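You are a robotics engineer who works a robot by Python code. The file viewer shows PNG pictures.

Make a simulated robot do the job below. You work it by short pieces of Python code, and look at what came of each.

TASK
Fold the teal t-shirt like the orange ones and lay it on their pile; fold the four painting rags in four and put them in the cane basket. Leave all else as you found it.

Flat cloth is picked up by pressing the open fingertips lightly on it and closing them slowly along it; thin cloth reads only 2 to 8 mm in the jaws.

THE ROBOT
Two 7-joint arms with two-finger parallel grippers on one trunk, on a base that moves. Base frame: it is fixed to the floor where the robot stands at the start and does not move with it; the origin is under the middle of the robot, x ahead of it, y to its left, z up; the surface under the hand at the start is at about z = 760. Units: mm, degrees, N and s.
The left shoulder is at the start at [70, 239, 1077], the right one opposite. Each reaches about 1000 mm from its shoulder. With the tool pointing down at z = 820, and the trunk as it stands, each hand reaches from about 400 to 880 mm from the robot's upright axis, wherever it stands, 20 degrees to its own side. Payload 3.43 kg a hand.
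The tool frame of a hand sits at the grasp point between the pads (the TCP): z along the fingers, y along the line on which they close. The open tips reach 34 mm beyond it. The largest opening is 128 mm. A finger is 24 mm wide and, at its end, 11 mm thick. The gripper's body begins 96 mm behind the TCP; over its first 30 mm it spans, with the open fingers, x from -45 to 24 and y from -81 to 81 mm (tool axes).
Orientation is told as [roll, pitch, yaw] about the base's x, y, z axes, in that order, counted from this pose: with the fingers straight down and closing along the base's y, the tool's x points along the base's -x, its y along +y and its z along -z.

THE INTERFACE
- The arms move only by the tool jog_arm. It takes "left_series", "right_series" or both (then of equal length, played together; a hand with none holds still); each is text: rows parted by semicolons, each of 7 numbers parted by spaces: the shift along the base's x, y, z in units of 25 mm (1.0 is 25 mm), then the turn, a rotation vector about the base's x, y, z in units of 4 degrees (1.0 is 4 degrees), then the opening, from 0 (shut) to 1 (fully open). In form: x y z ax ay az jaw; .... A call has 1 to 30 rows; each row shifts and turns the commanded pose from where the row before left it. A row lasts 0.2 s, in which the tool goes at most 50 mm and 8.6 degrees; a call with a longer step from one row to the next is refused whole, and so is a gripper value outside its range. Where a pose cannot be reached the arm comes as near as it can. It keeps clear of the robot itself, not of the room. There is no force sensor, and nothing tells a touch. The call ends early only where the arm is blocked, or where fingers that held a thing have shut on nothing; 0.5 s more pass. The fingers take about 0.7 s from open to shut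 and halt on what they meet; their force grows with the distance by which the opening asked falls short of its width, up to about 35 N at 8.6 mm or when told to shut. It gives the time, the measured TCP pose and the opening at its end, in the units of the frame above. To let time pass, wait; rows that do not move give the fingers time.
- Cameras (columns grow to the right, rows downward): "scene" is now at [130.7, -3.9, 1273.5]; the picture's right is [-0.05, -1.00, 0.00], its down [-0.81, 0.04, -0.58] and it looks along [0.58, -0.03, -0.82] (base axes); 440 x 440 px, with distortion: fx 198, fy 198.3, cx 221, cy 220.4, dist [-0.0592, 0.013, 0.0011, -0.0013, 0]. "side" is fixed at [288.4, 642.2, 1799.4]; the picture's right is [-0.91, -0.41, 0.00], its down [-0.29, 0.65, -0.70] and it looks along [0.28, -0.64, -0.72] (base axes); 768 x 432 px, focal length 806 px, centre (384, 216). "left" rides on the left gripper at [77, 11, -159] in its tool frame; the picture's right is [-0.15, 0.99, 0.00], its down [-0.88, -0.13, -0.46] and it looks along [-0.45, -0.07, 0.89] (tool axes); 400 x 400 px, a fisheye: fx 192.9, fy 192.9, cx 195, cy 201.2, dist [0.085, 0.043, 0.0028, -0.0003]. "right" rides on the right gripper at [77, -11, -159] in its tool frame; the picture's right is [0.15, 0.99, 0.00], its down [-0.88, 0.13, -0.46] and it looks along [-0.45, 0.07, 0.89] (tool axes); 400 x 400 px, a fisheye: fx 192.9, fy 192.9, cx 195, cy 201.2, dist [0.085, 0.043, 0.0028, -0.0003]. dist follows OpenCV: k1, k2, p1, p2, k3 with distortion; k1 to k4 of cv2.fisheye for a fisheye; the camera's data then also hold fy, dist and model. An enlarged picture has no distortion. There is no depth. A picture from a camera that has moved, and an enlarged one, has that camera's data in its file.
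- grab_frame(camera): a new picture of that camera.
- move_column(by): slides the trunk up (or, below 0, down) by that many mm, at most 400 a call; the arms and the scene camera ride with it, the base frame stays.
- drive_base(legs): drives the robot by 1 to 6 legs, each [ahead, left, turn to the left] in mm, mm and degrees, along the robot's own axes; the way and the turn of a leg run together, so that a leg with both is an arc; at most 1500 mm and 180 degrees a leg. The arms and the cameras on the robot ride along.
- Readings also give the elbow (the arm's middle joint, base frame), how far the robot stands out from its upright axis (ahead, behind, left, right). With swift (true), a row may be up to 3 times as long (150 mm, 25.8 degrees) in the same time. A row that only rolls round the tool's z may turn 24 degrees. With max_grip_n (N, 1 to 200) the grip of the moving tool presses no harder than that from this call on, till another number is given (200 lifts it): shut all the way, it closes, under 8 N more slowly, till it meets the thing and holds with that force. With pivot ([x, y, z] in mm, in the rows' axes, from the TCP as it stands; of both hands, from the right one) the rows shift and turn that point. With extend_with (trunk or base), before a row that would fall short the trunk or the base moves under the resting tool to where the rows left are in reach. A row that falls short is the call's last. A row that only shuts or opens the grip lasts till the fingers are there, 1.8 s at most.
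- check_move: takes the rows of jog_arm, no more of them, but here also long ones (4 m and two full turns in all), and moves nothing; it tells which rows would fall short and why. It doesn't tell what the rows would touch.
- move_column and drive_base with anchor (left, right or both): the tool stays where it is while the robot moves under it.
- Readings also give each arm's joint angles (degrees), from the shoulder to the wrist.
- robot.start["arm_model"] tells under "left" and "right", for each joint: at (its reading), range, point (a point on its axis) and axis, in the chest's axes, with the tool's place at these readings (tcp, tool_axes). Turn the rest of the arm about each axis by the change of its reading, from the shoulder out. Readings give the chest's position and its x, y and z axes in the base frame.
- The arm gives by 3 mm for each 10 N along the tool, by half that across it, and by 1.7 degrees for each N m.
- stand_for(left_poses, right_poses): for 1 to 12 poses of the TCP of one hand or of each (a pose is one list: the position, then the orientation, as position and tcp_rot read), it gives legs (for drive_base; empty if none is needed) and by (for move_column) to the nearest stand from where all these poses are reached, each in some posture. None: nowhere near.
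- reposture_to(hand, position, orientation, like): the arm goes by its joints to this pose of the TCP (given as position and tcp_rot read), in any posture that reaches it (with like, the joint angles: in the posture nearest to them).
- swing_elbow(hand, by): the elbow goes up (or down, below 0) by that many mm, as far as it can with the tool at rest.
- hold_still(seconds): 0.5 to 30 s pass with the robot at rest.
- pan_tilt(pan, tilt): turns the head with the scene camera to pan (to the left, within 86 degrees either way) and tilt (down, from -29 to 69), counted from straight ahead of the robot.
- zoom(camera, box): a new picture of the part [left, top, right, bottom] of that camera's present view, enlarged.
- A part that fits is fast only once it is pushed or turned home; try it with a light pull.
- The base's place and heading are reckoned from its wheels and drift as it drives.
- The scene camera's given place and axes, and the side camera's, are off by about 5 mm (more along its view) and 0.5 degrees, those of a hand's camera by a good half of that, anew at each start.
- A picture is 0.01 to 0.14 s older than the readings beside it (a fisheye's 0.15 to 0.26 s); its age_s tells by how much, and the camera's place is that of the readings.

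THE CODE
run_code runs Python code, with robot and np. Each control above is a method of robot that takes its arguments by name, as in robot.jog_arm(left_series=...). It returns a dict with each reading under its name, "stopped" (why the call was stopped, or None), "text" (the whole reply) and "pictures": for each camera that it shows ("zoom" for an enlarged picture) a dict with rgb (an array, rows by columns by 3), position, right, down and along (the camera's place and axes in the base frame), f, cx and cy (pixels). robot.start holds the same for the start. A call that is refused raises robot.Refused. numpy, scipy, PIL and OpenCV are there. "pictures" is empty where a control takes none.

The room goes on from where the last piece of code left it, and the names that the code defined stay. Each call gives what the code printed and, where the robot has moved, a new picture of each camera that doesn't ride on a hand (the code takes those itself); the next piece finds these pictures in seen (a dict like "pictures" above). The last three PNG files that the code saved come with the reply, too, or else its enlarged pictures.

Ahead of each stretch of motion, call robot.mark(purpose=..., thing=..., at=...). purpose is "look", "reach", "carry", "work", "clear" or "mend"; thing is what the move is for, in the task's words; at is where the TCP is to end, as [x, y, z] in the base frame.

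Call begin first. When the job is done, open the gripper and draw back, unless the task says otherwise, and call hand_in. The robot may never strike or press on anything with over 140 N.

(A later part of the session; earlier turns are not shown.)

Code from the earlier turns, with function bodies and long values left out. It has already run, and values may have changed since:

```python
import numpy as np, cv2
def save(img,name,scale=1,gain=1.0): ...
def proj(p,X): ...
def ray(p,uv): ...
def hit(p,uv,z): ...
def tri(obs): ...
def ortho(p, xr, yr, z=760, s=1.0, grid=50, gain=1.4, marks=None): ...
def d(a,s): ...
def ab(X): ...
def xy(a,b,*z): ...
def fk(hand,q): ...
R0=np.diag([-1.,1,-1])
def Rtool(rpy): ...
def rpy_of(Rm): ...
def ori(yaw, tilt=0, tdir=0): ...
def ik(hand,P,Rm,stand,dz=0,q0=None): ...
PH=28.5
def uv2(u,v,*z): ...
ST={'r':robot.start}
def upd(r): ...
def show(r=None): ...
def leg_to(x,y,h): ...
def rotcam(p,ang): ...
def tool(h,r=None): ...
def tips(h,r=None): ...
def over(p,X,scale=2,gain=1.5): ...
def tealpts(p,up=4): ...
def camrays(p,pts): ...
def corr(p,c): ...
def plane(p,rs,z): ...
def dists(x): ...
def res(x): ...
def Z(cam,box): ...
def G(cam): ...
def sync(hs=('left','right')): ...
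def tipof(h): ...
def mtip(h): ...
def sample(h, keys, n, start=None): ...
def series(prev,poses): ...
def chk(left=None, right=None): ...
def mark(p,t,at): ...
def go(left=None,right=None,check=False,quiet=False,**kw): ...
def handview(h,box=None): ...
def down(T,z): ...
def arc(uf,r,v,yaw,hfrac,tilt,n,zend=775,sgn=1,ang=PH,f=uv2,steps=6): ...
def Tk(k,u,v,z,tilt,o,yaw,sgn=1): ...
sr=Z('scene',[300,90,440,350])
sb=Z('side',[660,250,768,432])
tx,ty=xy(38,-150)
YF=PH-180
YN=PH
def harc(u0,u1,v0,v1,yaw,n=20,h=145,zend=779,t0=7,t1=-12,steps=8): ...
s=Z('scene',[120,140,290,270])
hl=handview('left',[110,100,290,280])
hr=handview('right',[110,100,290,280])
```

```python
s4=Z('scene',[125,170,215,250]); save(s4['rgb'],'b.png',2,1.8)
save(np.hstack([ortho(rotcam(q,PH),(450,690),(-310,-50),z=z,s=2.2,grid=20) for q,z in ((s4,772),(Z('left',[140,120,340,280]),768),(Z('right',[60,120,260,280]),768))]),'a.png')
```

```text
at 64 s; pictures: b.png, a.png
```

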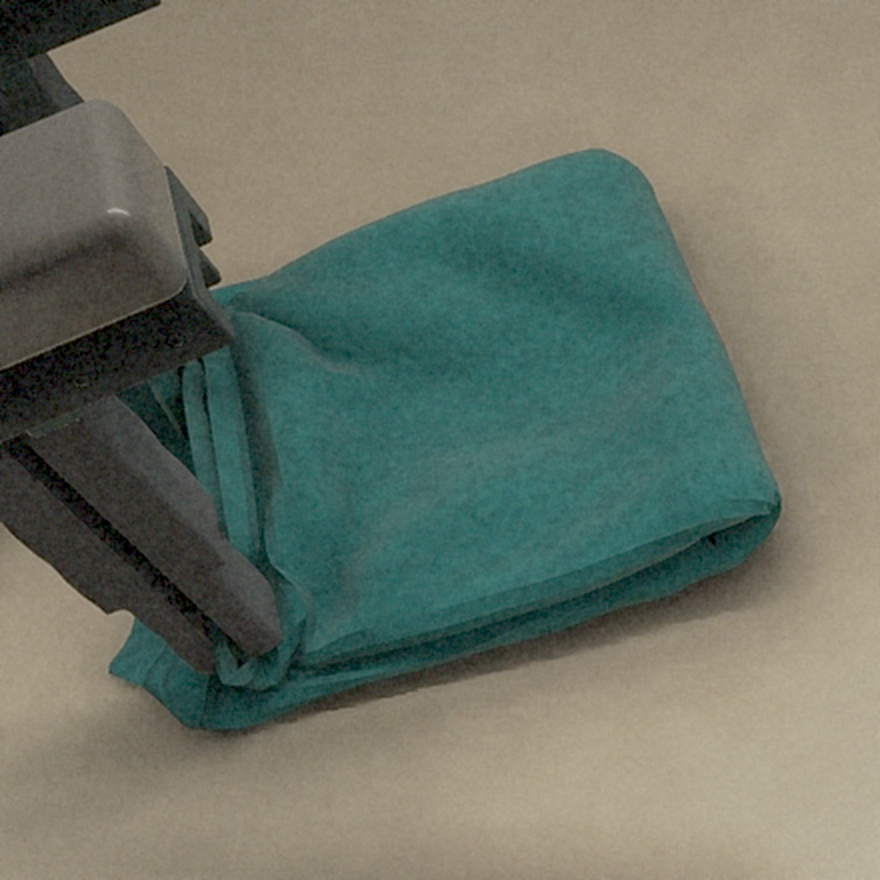

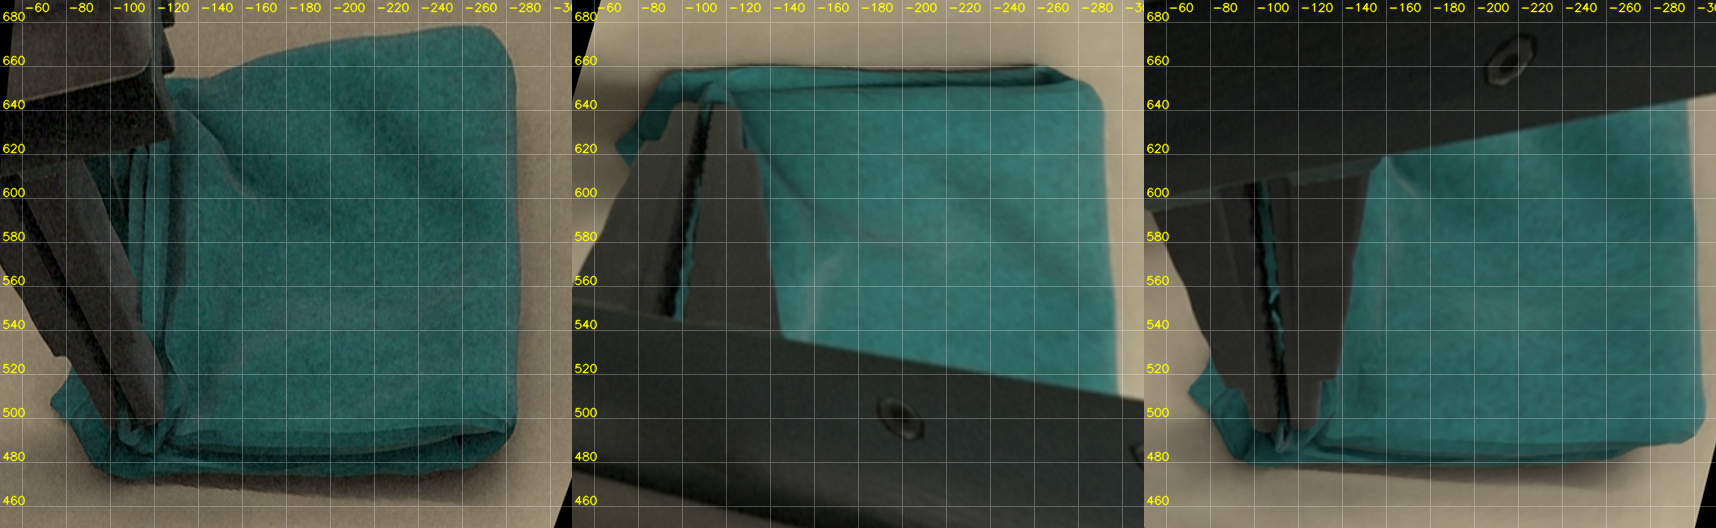

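```python
mark('reach','teal t-shirt',uv2(637,-117,766))
def regrip(u,yaw):
    return [(1,uv2(u,-108,781),None,0),(4,uv2(u,-91,780),ori(yaw,-11,PH+90),54),(7,uv2(u,-93,765),ori(yaw,-10,PH+90),54),(8,uv2(u,-96,765),None,54),(16,uv2(u,-116,766),None,0),(17,None,None,0)]
go(left=regrip(637,YF),right=regrip(501,YN))
hl=handview('left',[150,130,260,240]); hr=handview('right',[150,130,260,240])
save(np.hstack([hl['rgb'],hr['rgb']]),'a.png',1.8,1.6)
s4=Z('scene',[125,170,215,250]); save(s4['rgb'],'b.png',2,1.8)
```

```text
left tip(ab) [647.2  -1.  769.1] err [-0.4  0.3  3.1] rot err 0.1 open 4.7 elb [ 478.  342. 1048.]
right tip(ab) [513.2 -24.4 767.1] err [-0.7  0.9  1.1] rot err 0.4 open 8.2 elb [ 482. -293. 1165.]
at 73 s; pictures: scene, side, a.png, b.png
```

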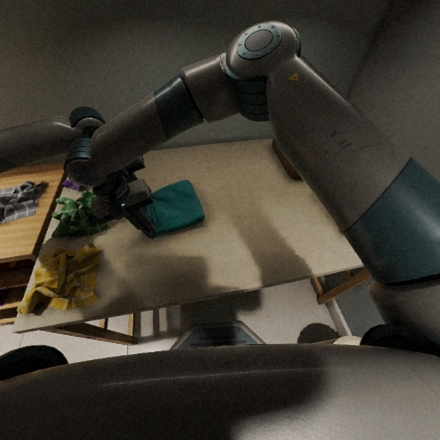

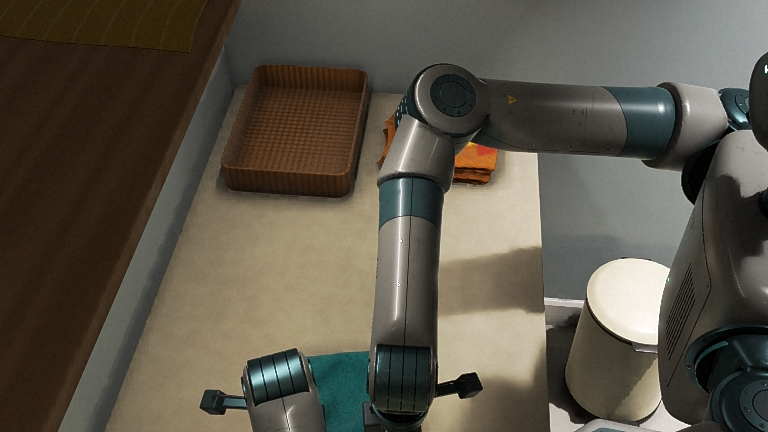

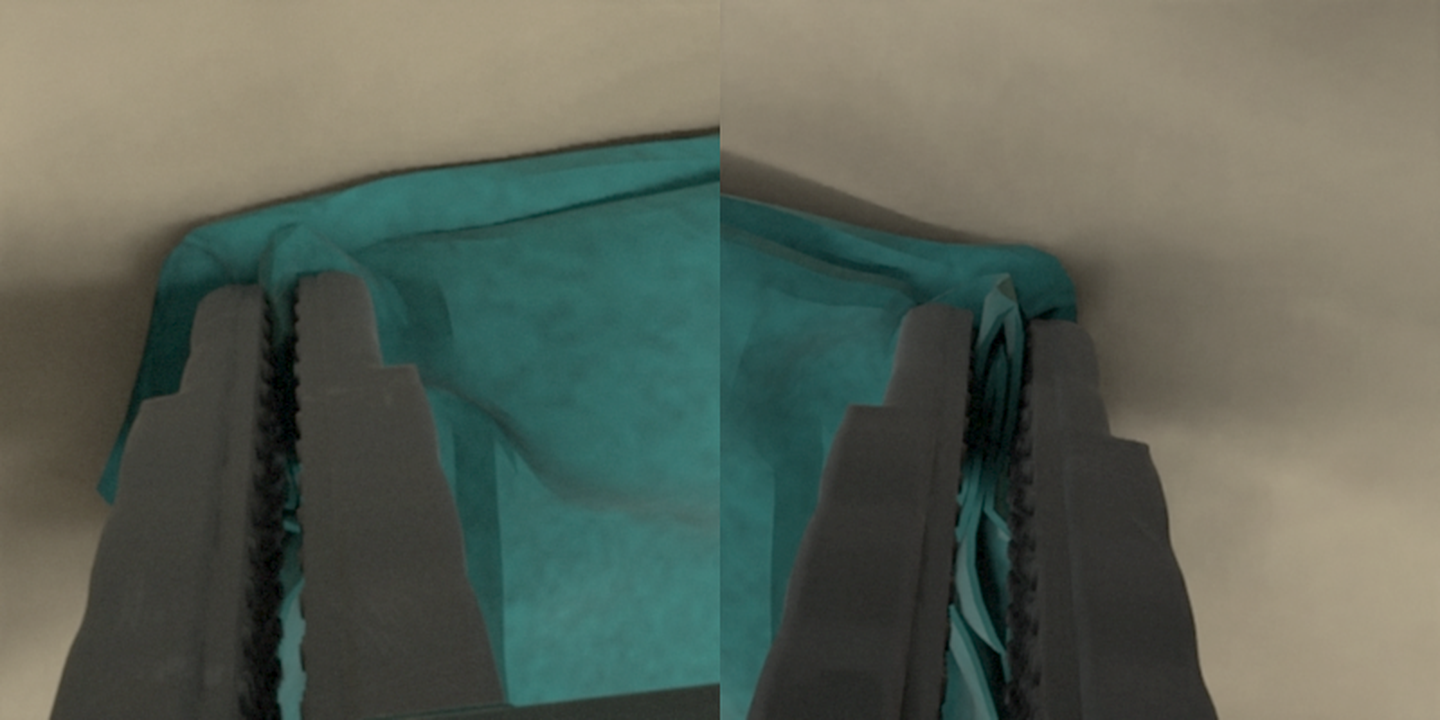

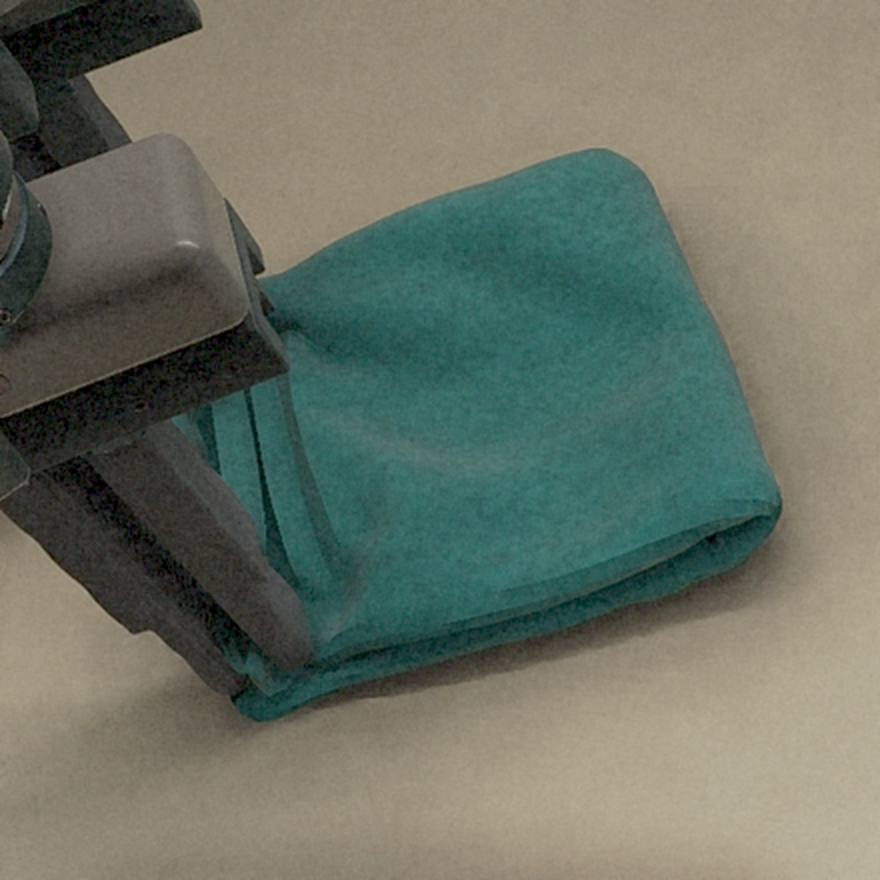

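```python
mark('mend','teal t-shirt',uv2(631,-117,769))
def lean(k,u,vin,o,th,zout,oc=None):
    t=np.radians(th)
    return (k,uv2(u,vin+o/2*np.cos(t),zout+(o/2+11)*np.sin(t)),ori(YF,-th,PH+90),o if oc is None else oc)
go(left=[(2,uv2(636,-106,778),None,24),(4,uv2(631,-92,778),ori(YF,-11,PH+90),58),lean(7,631,-121,58,11,758.5),lean(8,631,-122,54,11.5,758.5,58),lean(12,631,-122,30,17,758.5,33),lean(17,631,-121,6,24,760,0),(18,None,None,0)])
hl=handview('left',[150,130,260,240]); hr=handview('right',[150,130,260,240])
save(np.hstack([hl['rgb'],hr['rgb']]),'a.png',1.8,1.6)
s4=Z('scene',[125,170,215,250]); save(s4['rgb'],'b.png',2,1.8)
```

```text
left tip(ab) [641.7  -4.  767.7] err [-0.4  0.5  2. ] rot err 0.4 open 7.1 elb [ 436.  386. 1028.]
at 77 s; pictures: scene, side, a.png, b.png
```

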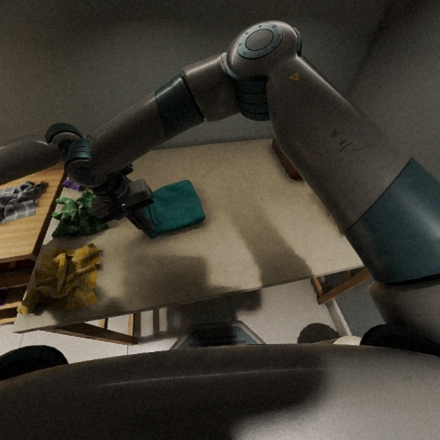

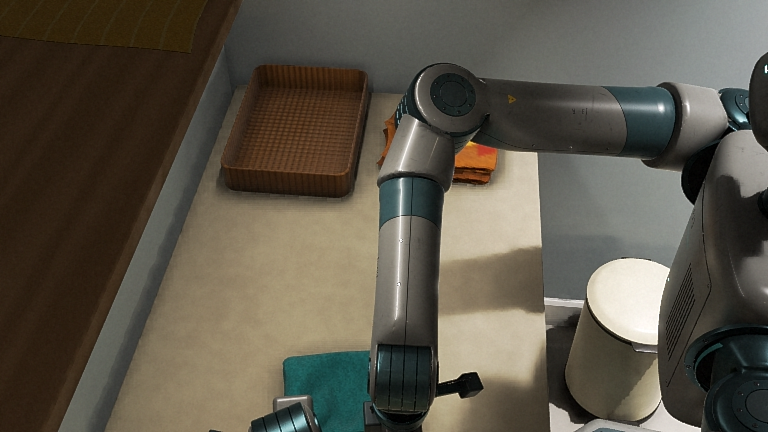

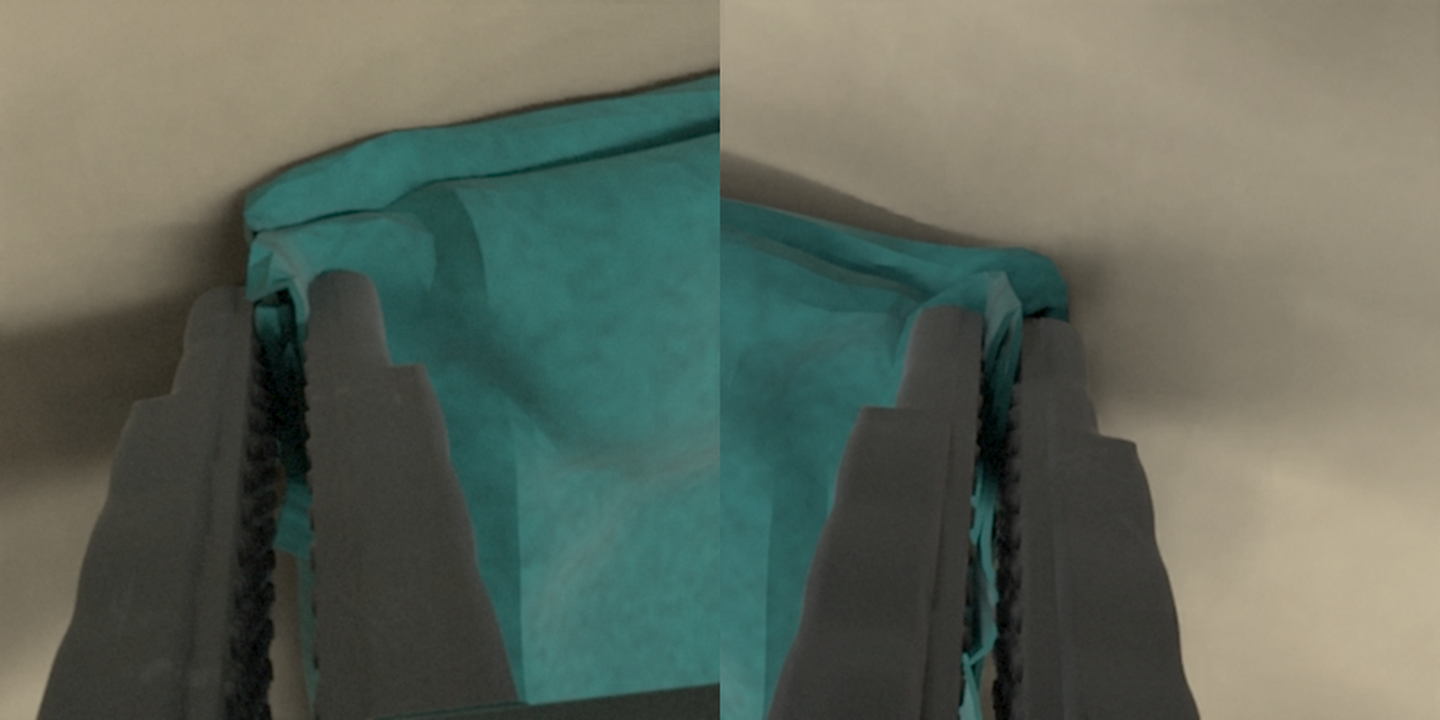

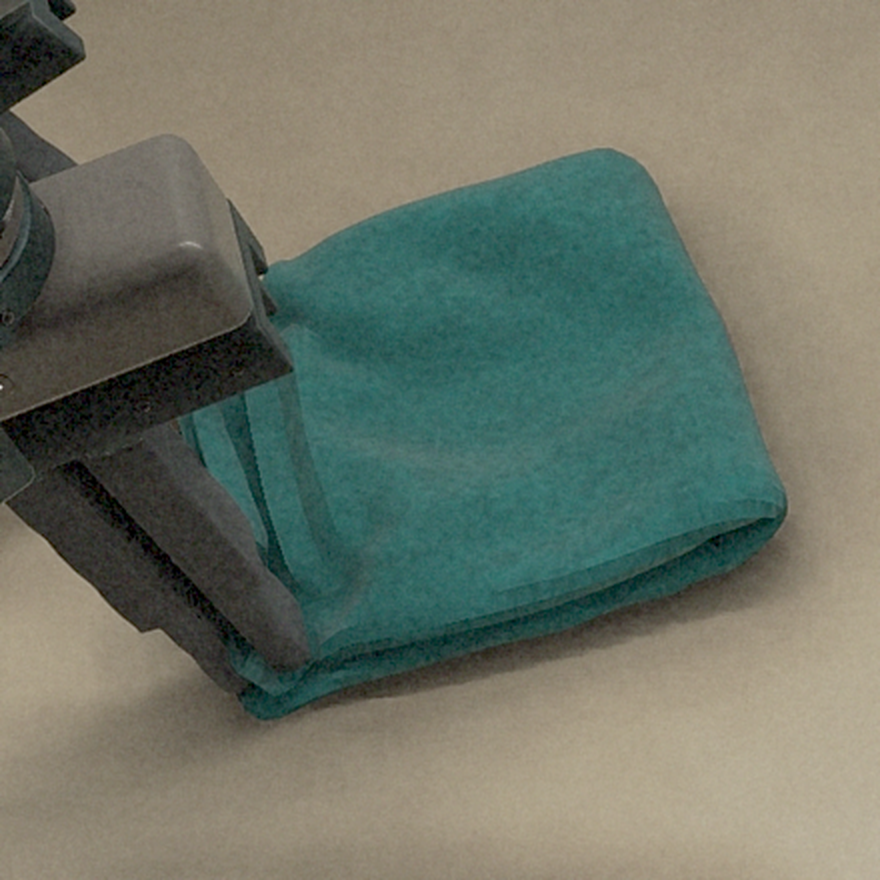

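```python
print('right opening',ST['r']['right_opening'])
def pair(k,C,phi,w=130,ll=0,lr=0,tilt=0,o=0):
    # C centre of the two grips, phi heading from right grip to left grip; ll/lr lean of the wrists toward the left grip's side
    e=np.array([np.cos(np.radians(phi)),np.sin(np.radians(phi)),0]); C=np.array(C,float)
    T=ori(0,tilt,phi+90)@R0.T
    Rl=T@ori(phi-180,ll,phi+180); Rr=T@ori(phi,lr,phi+180)
    return (k,C+e*w/2,Rl,o),(k,C-e*w/2,Rr,o)
def gopair(lst,**kw): return go(left=[p[0] for p in lst],right=[p[1] for p in lst],**kw)
mark('carry','teal t-shirt',xy(550,-695,815))
gopair([pair(4,uv2(566,-150,845),PH,tilt=-8),pair(9,uv2(560,-235,935),PH+5,tilt=0,ll=3),pair(16,xy(545,-215,1000),PH+42,ll=10,lr=2)])
show()
s=Z('scene',[120,80,330,290]); save(s['rgb'],'b.png',2,1.7)
save(Z('side',[200,150,560,432])['rgb'],'c.png',1.2,1.5)
hl=handview('left',[110,100,290,280]); hr=handview('right',[110,100,290,280])
save(np.hstack([hl['rgb'],hr['rgb']]),'a.png',1.8,1.6)
```

```text
right opening 4.7
left tip(ab) [ 585.2 -164.  1000. ] err [ 0.5 -0.2  0. ] rot err 0.2 open 6.6 elb [ 536.  194. 1193.]
right tip(ab) [ 505.3 -265.9 1000.1] err [0.  0.5 0.1] rot err 0.3 open 4.6 elb [ 418. -583. 1255.]
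left [609.2, 33.6, 1033.5] [-0.2, -10.0, -109.5] open 6.6 q [106.7, 27.5, -83.3, 99.8, 114.4, -94.3, -44.2] elb(ab) [ 536.  194. 1193.]
right [563.6, -92.5, 1034.1] [-0.2, 2.2, 70.4] open 4.6 q [116.2, 23.1, -90.6, 110.9, 116.6, -92.5, 27.9] elb(ab) [ 418. -583. 1255.]
base [85.6, -130.9, 10.4] t 81.5 chest [87.7, -129.0, 1075.6]
at 82 s; pictures: scene, side, b.png, c.png, a.png
```

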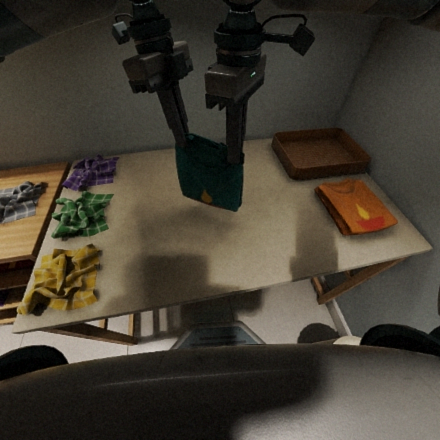

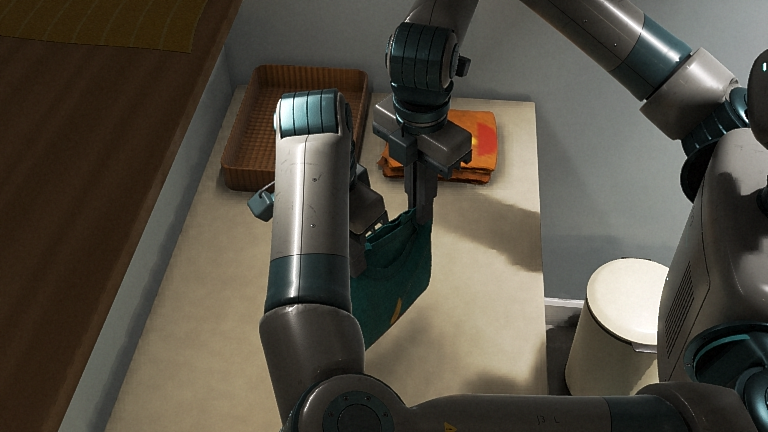

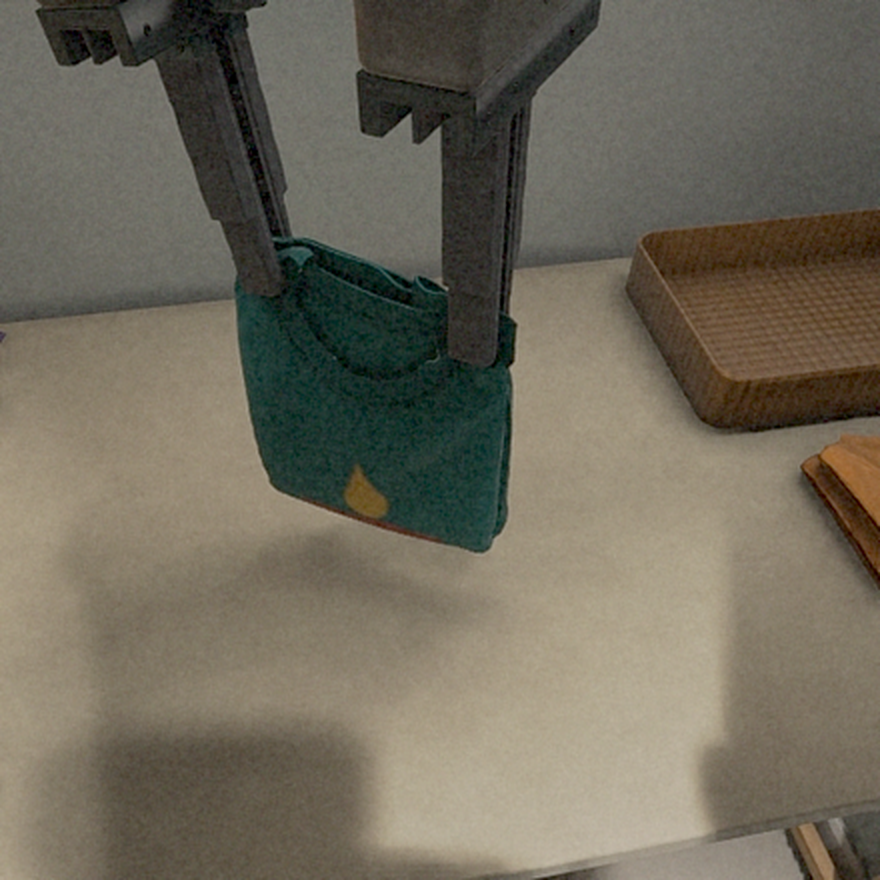

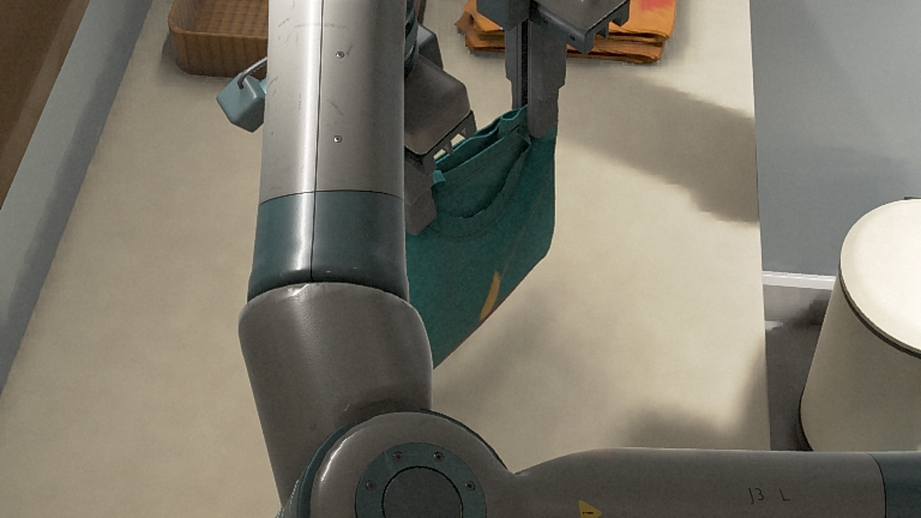

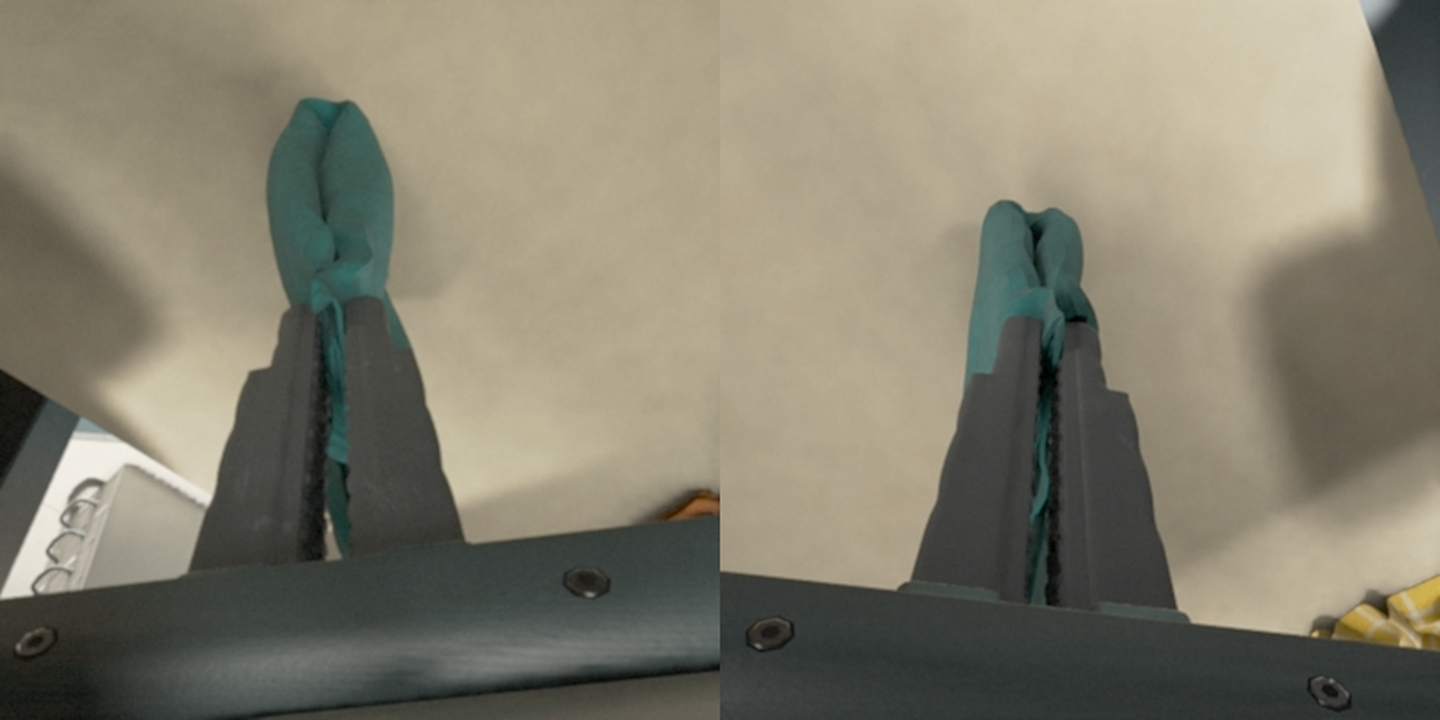

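```python
tx,ty=xy(60,-160)
r=upd(robot.drive_base(legs=[leg_to(tx,ty,-17)])); show(); sync()
s=Z('scene',[170,100,330,260]); save(s['rgb'],'b.png',2,1.7)
sd=Z('side',[360,85,520,200])
save(np.hstack([ortho(rotcam(q,18.3),(340,660),(-860,-560),z=790,s=2.4,grid=20) for q in (s,sd)]),'a.png')
print(ab(mtip('left')),ab(mtip('right')))
```

```text
left [645.8, -232.9, 1033.4] [-0.3, -10.0, -137.1] open 6.6 q [106.7, 27.5, -83.4, 99.9, 114.4, -94.2, -43.9] elb(ab) [ 659.  -87. 1193.]
right [546.8, -323.2, 1034.4] [-0.1, 2.0, 42.6] open 4.6 q [116.2, 23.3, -90.5, 111.0, 116.6, -92.3, 27.8] elb(ab) [ 190. -720. 1255.]
base [107.2, -134.7, -17.3] t 83.9 chest [109.3, -133.1, 1075.6]
[ 534.6 -426.2  999.9] [ 416.6 -479.1 1000.4]
at 85 s; pictures: scene, side, b.png, a.png
```

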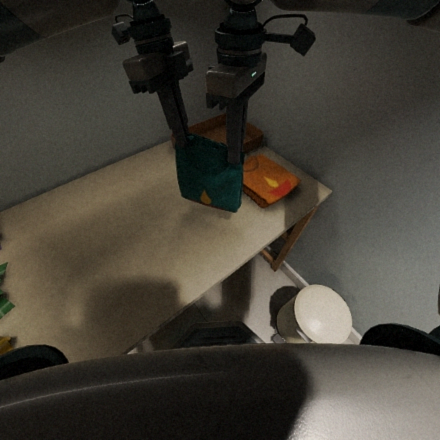

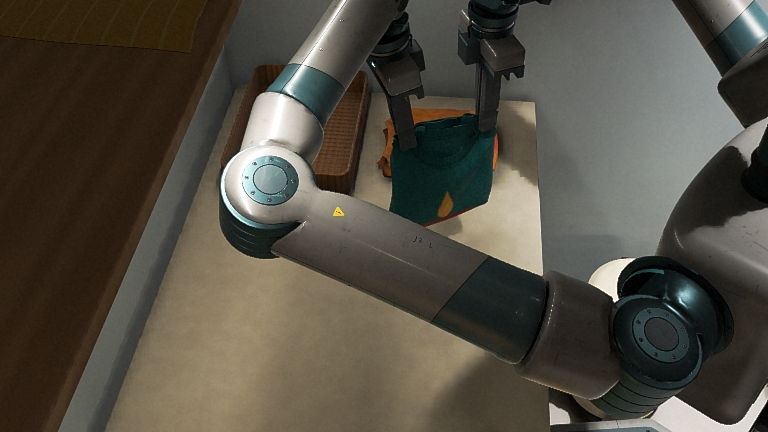

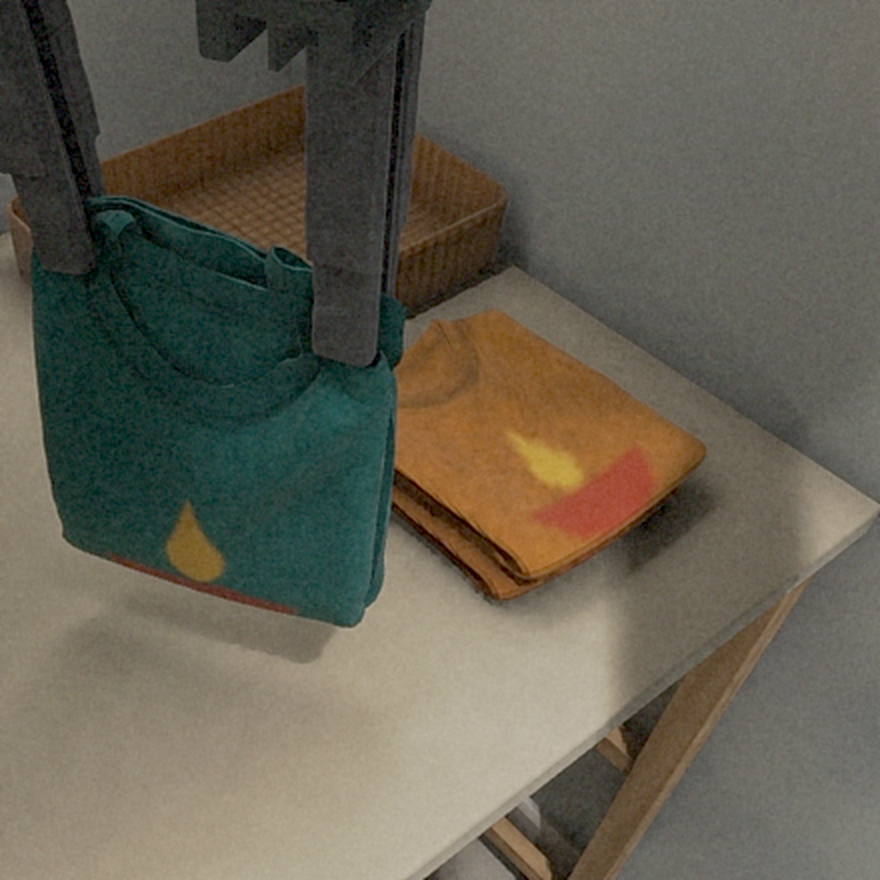

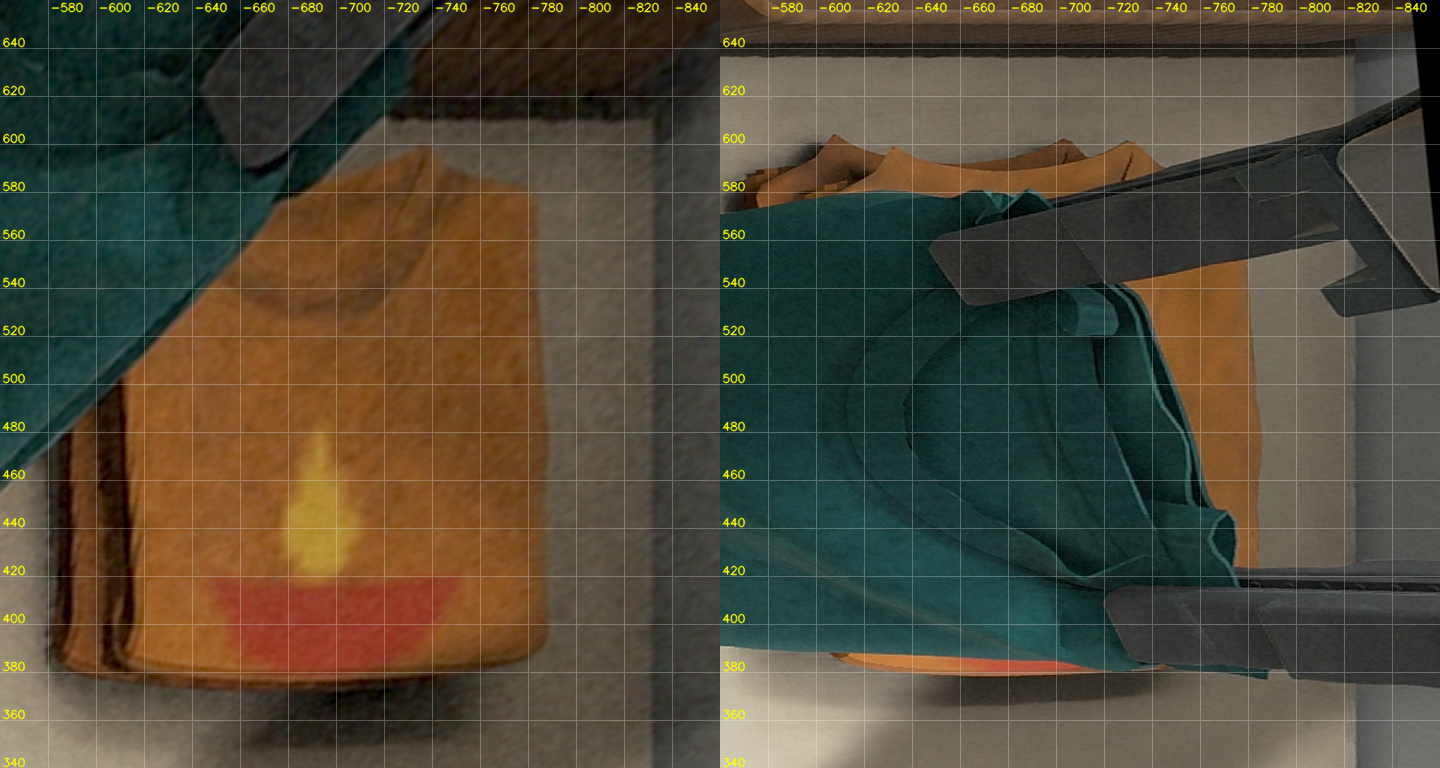

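```python
lst=[pair(7,xy(420,-590,1000),82,ll=16,lr=7),pair(13,xy(378,-692,985),109.5,ll=20,lr=10),pair(16,xy(405,-693,962),109.5,ll=20,lr=10,tilt=3),
     pair(20,xy(470,-693,925),109.5,ll=20,lr=10,tilt=9),pair(24,xy(527,-692,865),109.5,ll=20,lr=10,tilt=15),pair(28,xy(553,-691,803),109.5,ll=20,lr=10,tilt=20)]
S=gopair(lst,check=True)
st=ST['r']['robot x, y, heading']
for h in('left','right'):
    q=np.array(ST['r'][h+'_joint angles'])
    for P,Rm,o in S[h][::4]+[S[h][-1]]:
        q,e,pts=ik(h,P,Rm,st,5,q); print(h,round(e,1),'elb',ab(pts[3]).round(0),'wrist',ab(pts[5]).round(0),'cam',ab(P+Rm@np.array([77,11 if h=='left' else -11,-159])).round(0))
```

```text
rows 28
every row is in reach
left 0.0 elb [ 661.  -95. 1193.] wrist [ 571. -413. 1265.] cam [ 630. -393. 1176.]
left 0.0 elb [ 645. -137. 1210.] wrist [ 517. -446. 1262.] cam [ 560. -409. 1168.]
left 0.0 elb [ 608. -199. 1235.] wrist [ 439. -491. 1255.] cam [ 463. -446. 1159.]
left 0.0 elb [ 565. -255. 1248.] wrist [ 375. -535. 1239.] cam [ 385. -488. 1140.]
left 0.0 elb [ 595. -238. 1211.] wrist [ 435. -535. 1207.] cam [ 437. -489. 1107.]
left 0.0 elb [ 628. -211. 1157.] wrist [ 529. -535. 1162.] cam [ 521. -489. 1062.]
left 0.0 elb [ 643. -197. 1096.] wrist [ 604. -533. 1091.] cam [ 586. -487.  993.]
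left 0.0 elb [ 645. -194. 1059.] wrist [ 636. -532. 1041.] cam [ 612. -486.  945.]
right 0.0 elb [ 189. -731. 1250.] wrist [ 424. -489. 1270.] cam [ 358. -536. 1197.]
right 0.0 elb [ 140. -770. 1222.] wrist [ 414. -578. 1269.] cam [ 371. -651. 1200.]
right 0.0 elb [  90. -795. 1202.] wrist [ 392. -657. 1265.] cam [ 381. -744. 1200.]
right 0.0 elb [  61. -807. 1185.] wrist [ 378. -710. 1251.] cam [ 391. -799. 1188.]
right 0.0 elb [ 114. -795. 1176.] wrist [ 439. -711. 1219.] cam [ 447. -800. 1156.]
right 0.0 elb [ 200. -758. 1158.] wrist [ 535. -710. 1174.] cam [ 536. -799. 1110.]
right 0.0 elb [ 273. -709. 1118.] wrist [ 611. -708. 1103.] cam [ 606. -798. 1040.]
right 0.0 elb [ 309. -673. 1086.] wrist [ 644. -707. 1053.] cam [ 635. -797.  990.]
at 85 s; pictures: scene, side
```

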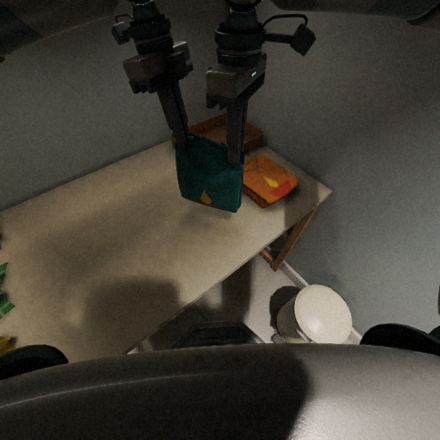

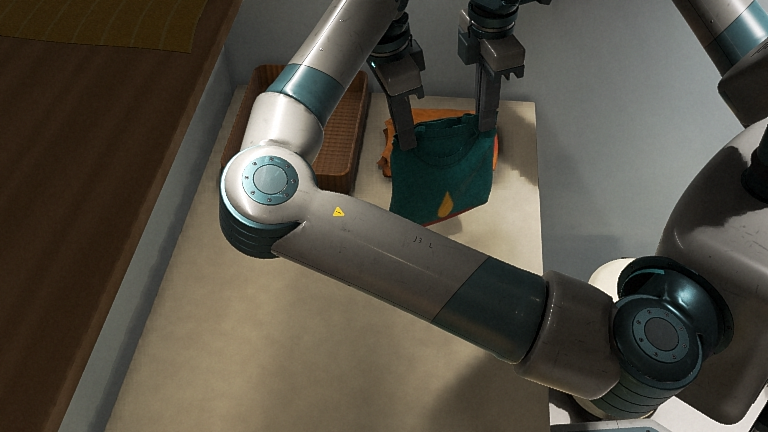

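```python
gopair([pair(7,xy(430,-590,997),82,ll=18,lr=9),pair(14,xy(386,-692,982),109.5,ll=24,lr=15)])
s=Z('scene',[200,100,350,250]); save(s['rgb'],'b.png',2,1.7)
save(Z('side',[360,0,600,200])['rgb'],'c.png',1.2,1.5)
```

```text
left tip(ab) [ 383.4 -627.7  981.8] err [-0.9 -1.1 -0.2] rot err 0.3 open 6.4 elb [ 572. -238. 1247.]
right tip(ab) [ 386.5 -758.1  981.3] err [-0.4 -1.3 -0.7] rot err 0.2 open 4.6 elb [  64. -792. 1209.]
at 90 s; pictures: scene, side, b.png, c.png
```

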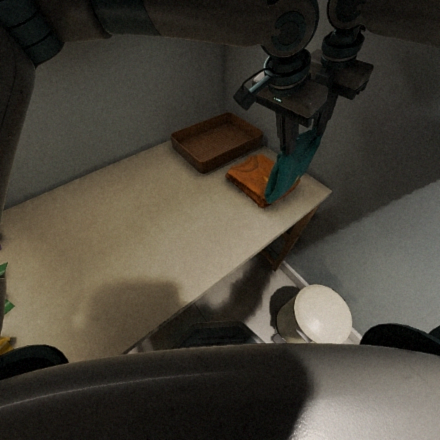

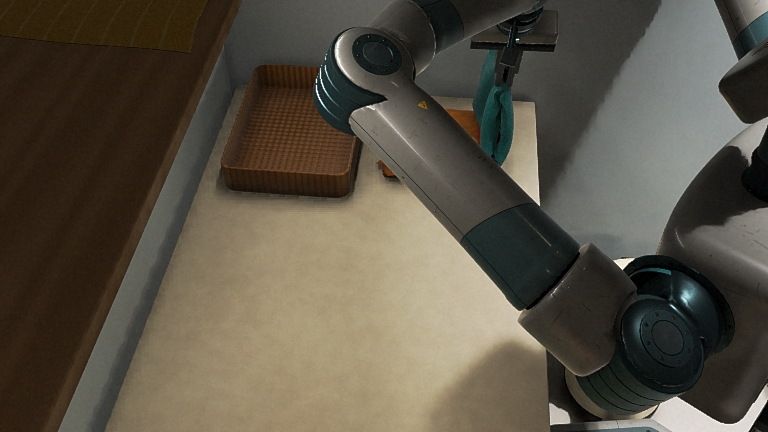

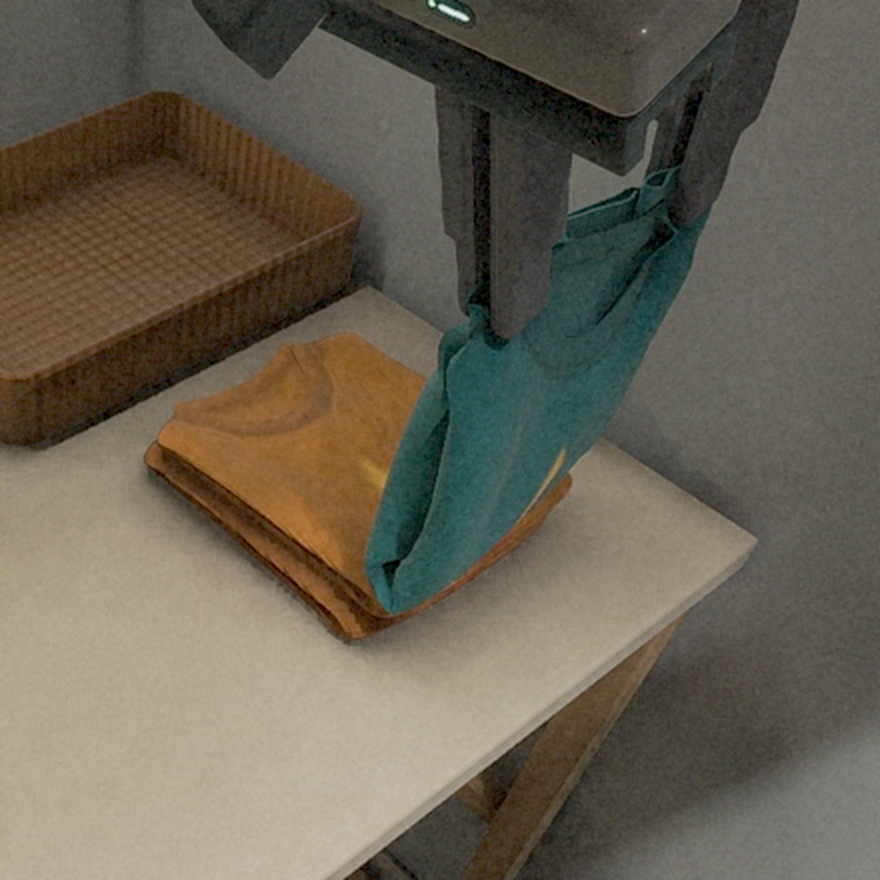

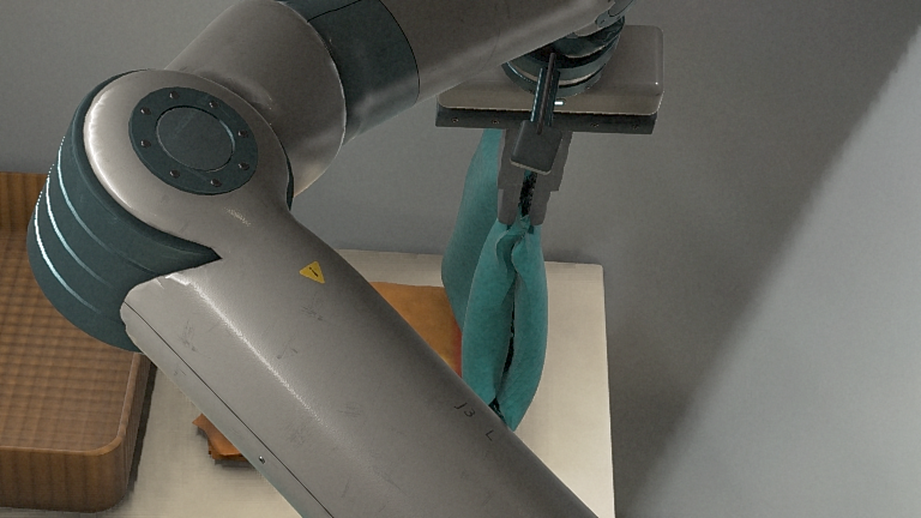

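```python
gopair([pair(3,xy(405,-693,964),109.5,ll=23,lr=14,tilt=3),pair(7,xy(470,-693,932),109.5,ll=22,lr=12,tilt=9),pair(11,xy(527,-693,872),109.5,ll=20,lr=10,tilt=15),pair(16,xy(552,-692,806),109.5,ll=19,lr=8,tilt=20)])
s=Z('scene',[200,110,330,240]); save(s['rgb'],'b.png',2,1.7)
sd=Z('side',[360,85,520,200]); save(sd['rgb'],'c.png',1.2,1.5)
save(np.hstack([ortho(rotcam(q,18.3),(340,660),(-860,-560),z=805,s=2.4,grid=20) for q in (s,sd)]),'a.png')
```

```text
left tip(ab) [ 548.6 -627.2  812.8] err [-1.9 -0.8  6.8] rot err 0.7 open 6.6 elb [ 639. -196. 1065.]
right tip(ab) [ 552.4 -756.9  811.9] err [-0.9 -0.3  5.9] rot err 0.5 open 4.7 elb [ 309. -664. 1097.]
at 97 s; pictures: scene, side, b.png, c.png, a.png
```

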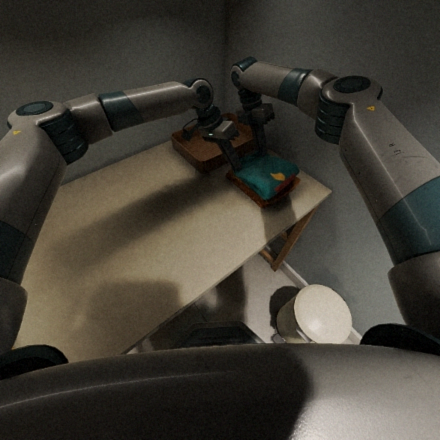

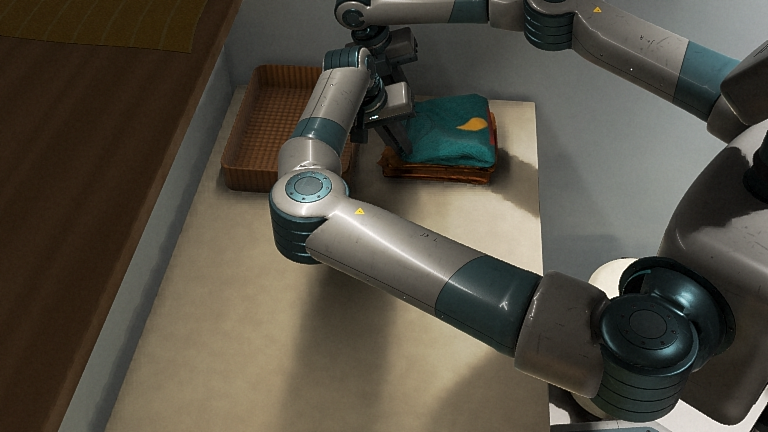

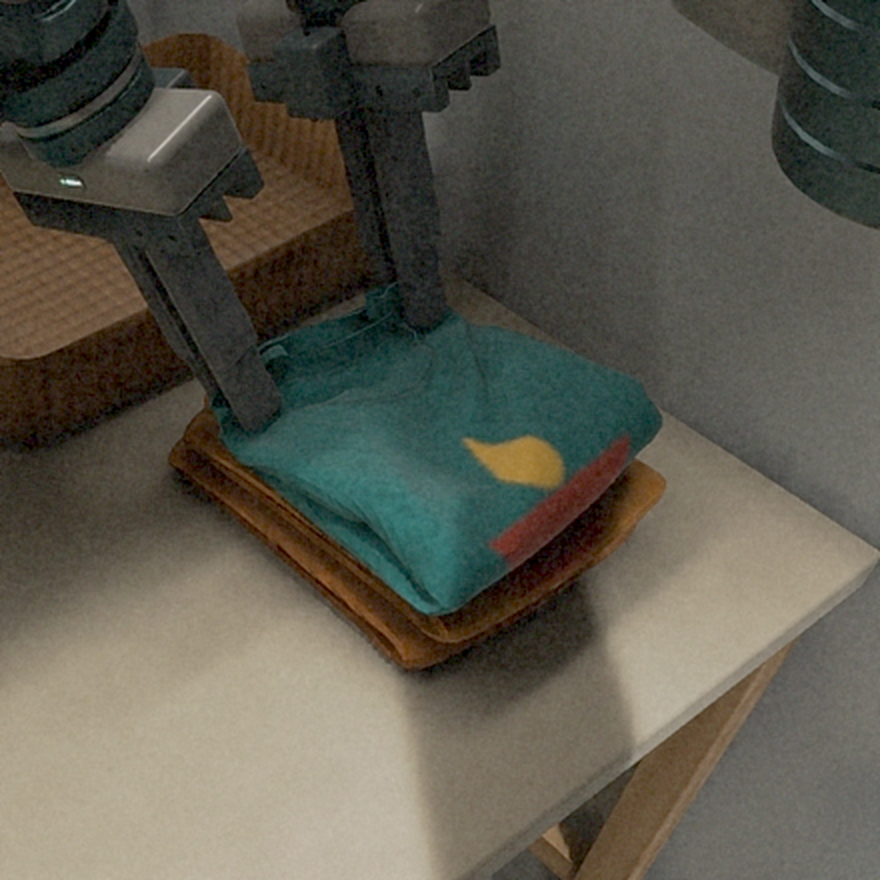

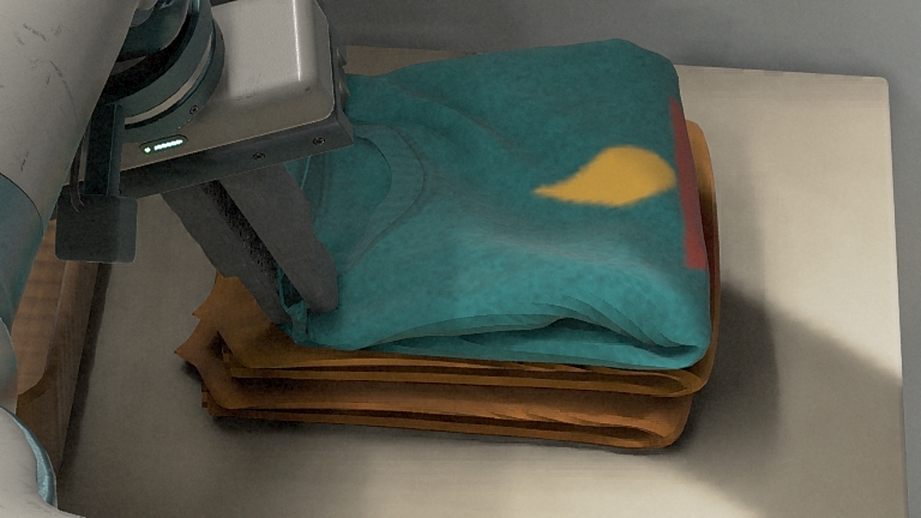

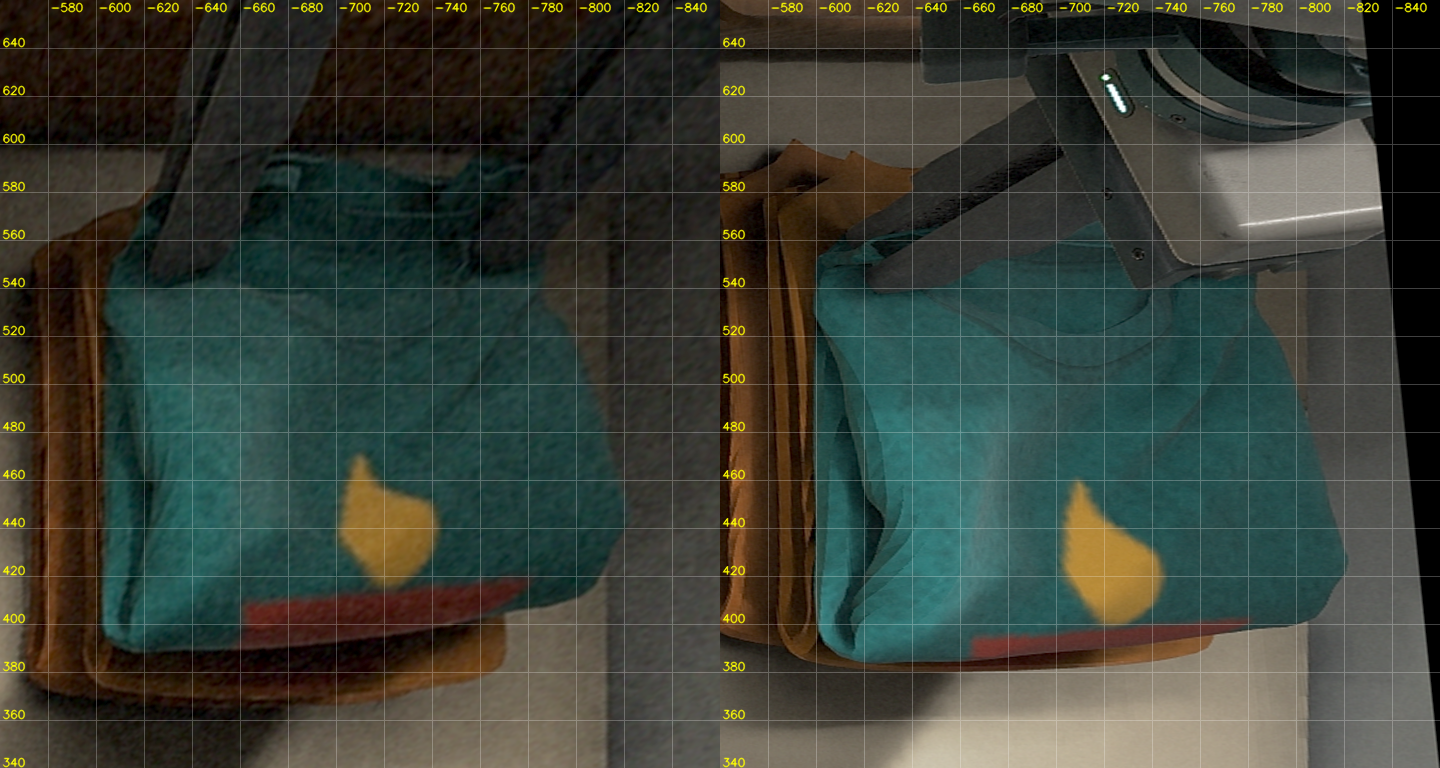

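```python
mark('clear','teal t-shirt',xy(600,-690,870))
gopair([pair(2,xy(556,-692,817),109.5,ll=19,lr=8,tilt=20),pair(5,xy(573,-692,817),109.5,ll=19,lr=8,tilt=14,o=38),pair(8,xy(588,-692,824),109.5,ll=19,lr=8,tilt=10,o=40),pair(12,xy(598,-688,868),109.5,ll=19,lr=8,tilt=5,o=40)])
s=Z('scene',[210,130,320,230]); save(s['rgb'],'b.png',2,1.9)
sd=Z('side',[360,85,520,200]); save(sd['rgb'],'c.png',1.2,1.5)
hl=handview('left',[40,120,240,320]); hr=handview('right',[150,120,350,320])
save(np.hstack([hl['rgb'],hr['rgb']]),'a.png',1.8,1.7)
```

```text
left tip(ab) [ 596.3 -623.2  868.2] err [-0.3 -0.3  0.2] rot err 0.1 open 40.8 elb [ 636. -194. 1132.]
right tip(ab) [ 599.7 -753.4  867.9] err [ 0.5 -0.3 -0.1] rot err 0.3 open 40.8 elb [ 280. -691. 1138.]
at 100 s; pictures: scene, side, b.png, c.png, a.png
```

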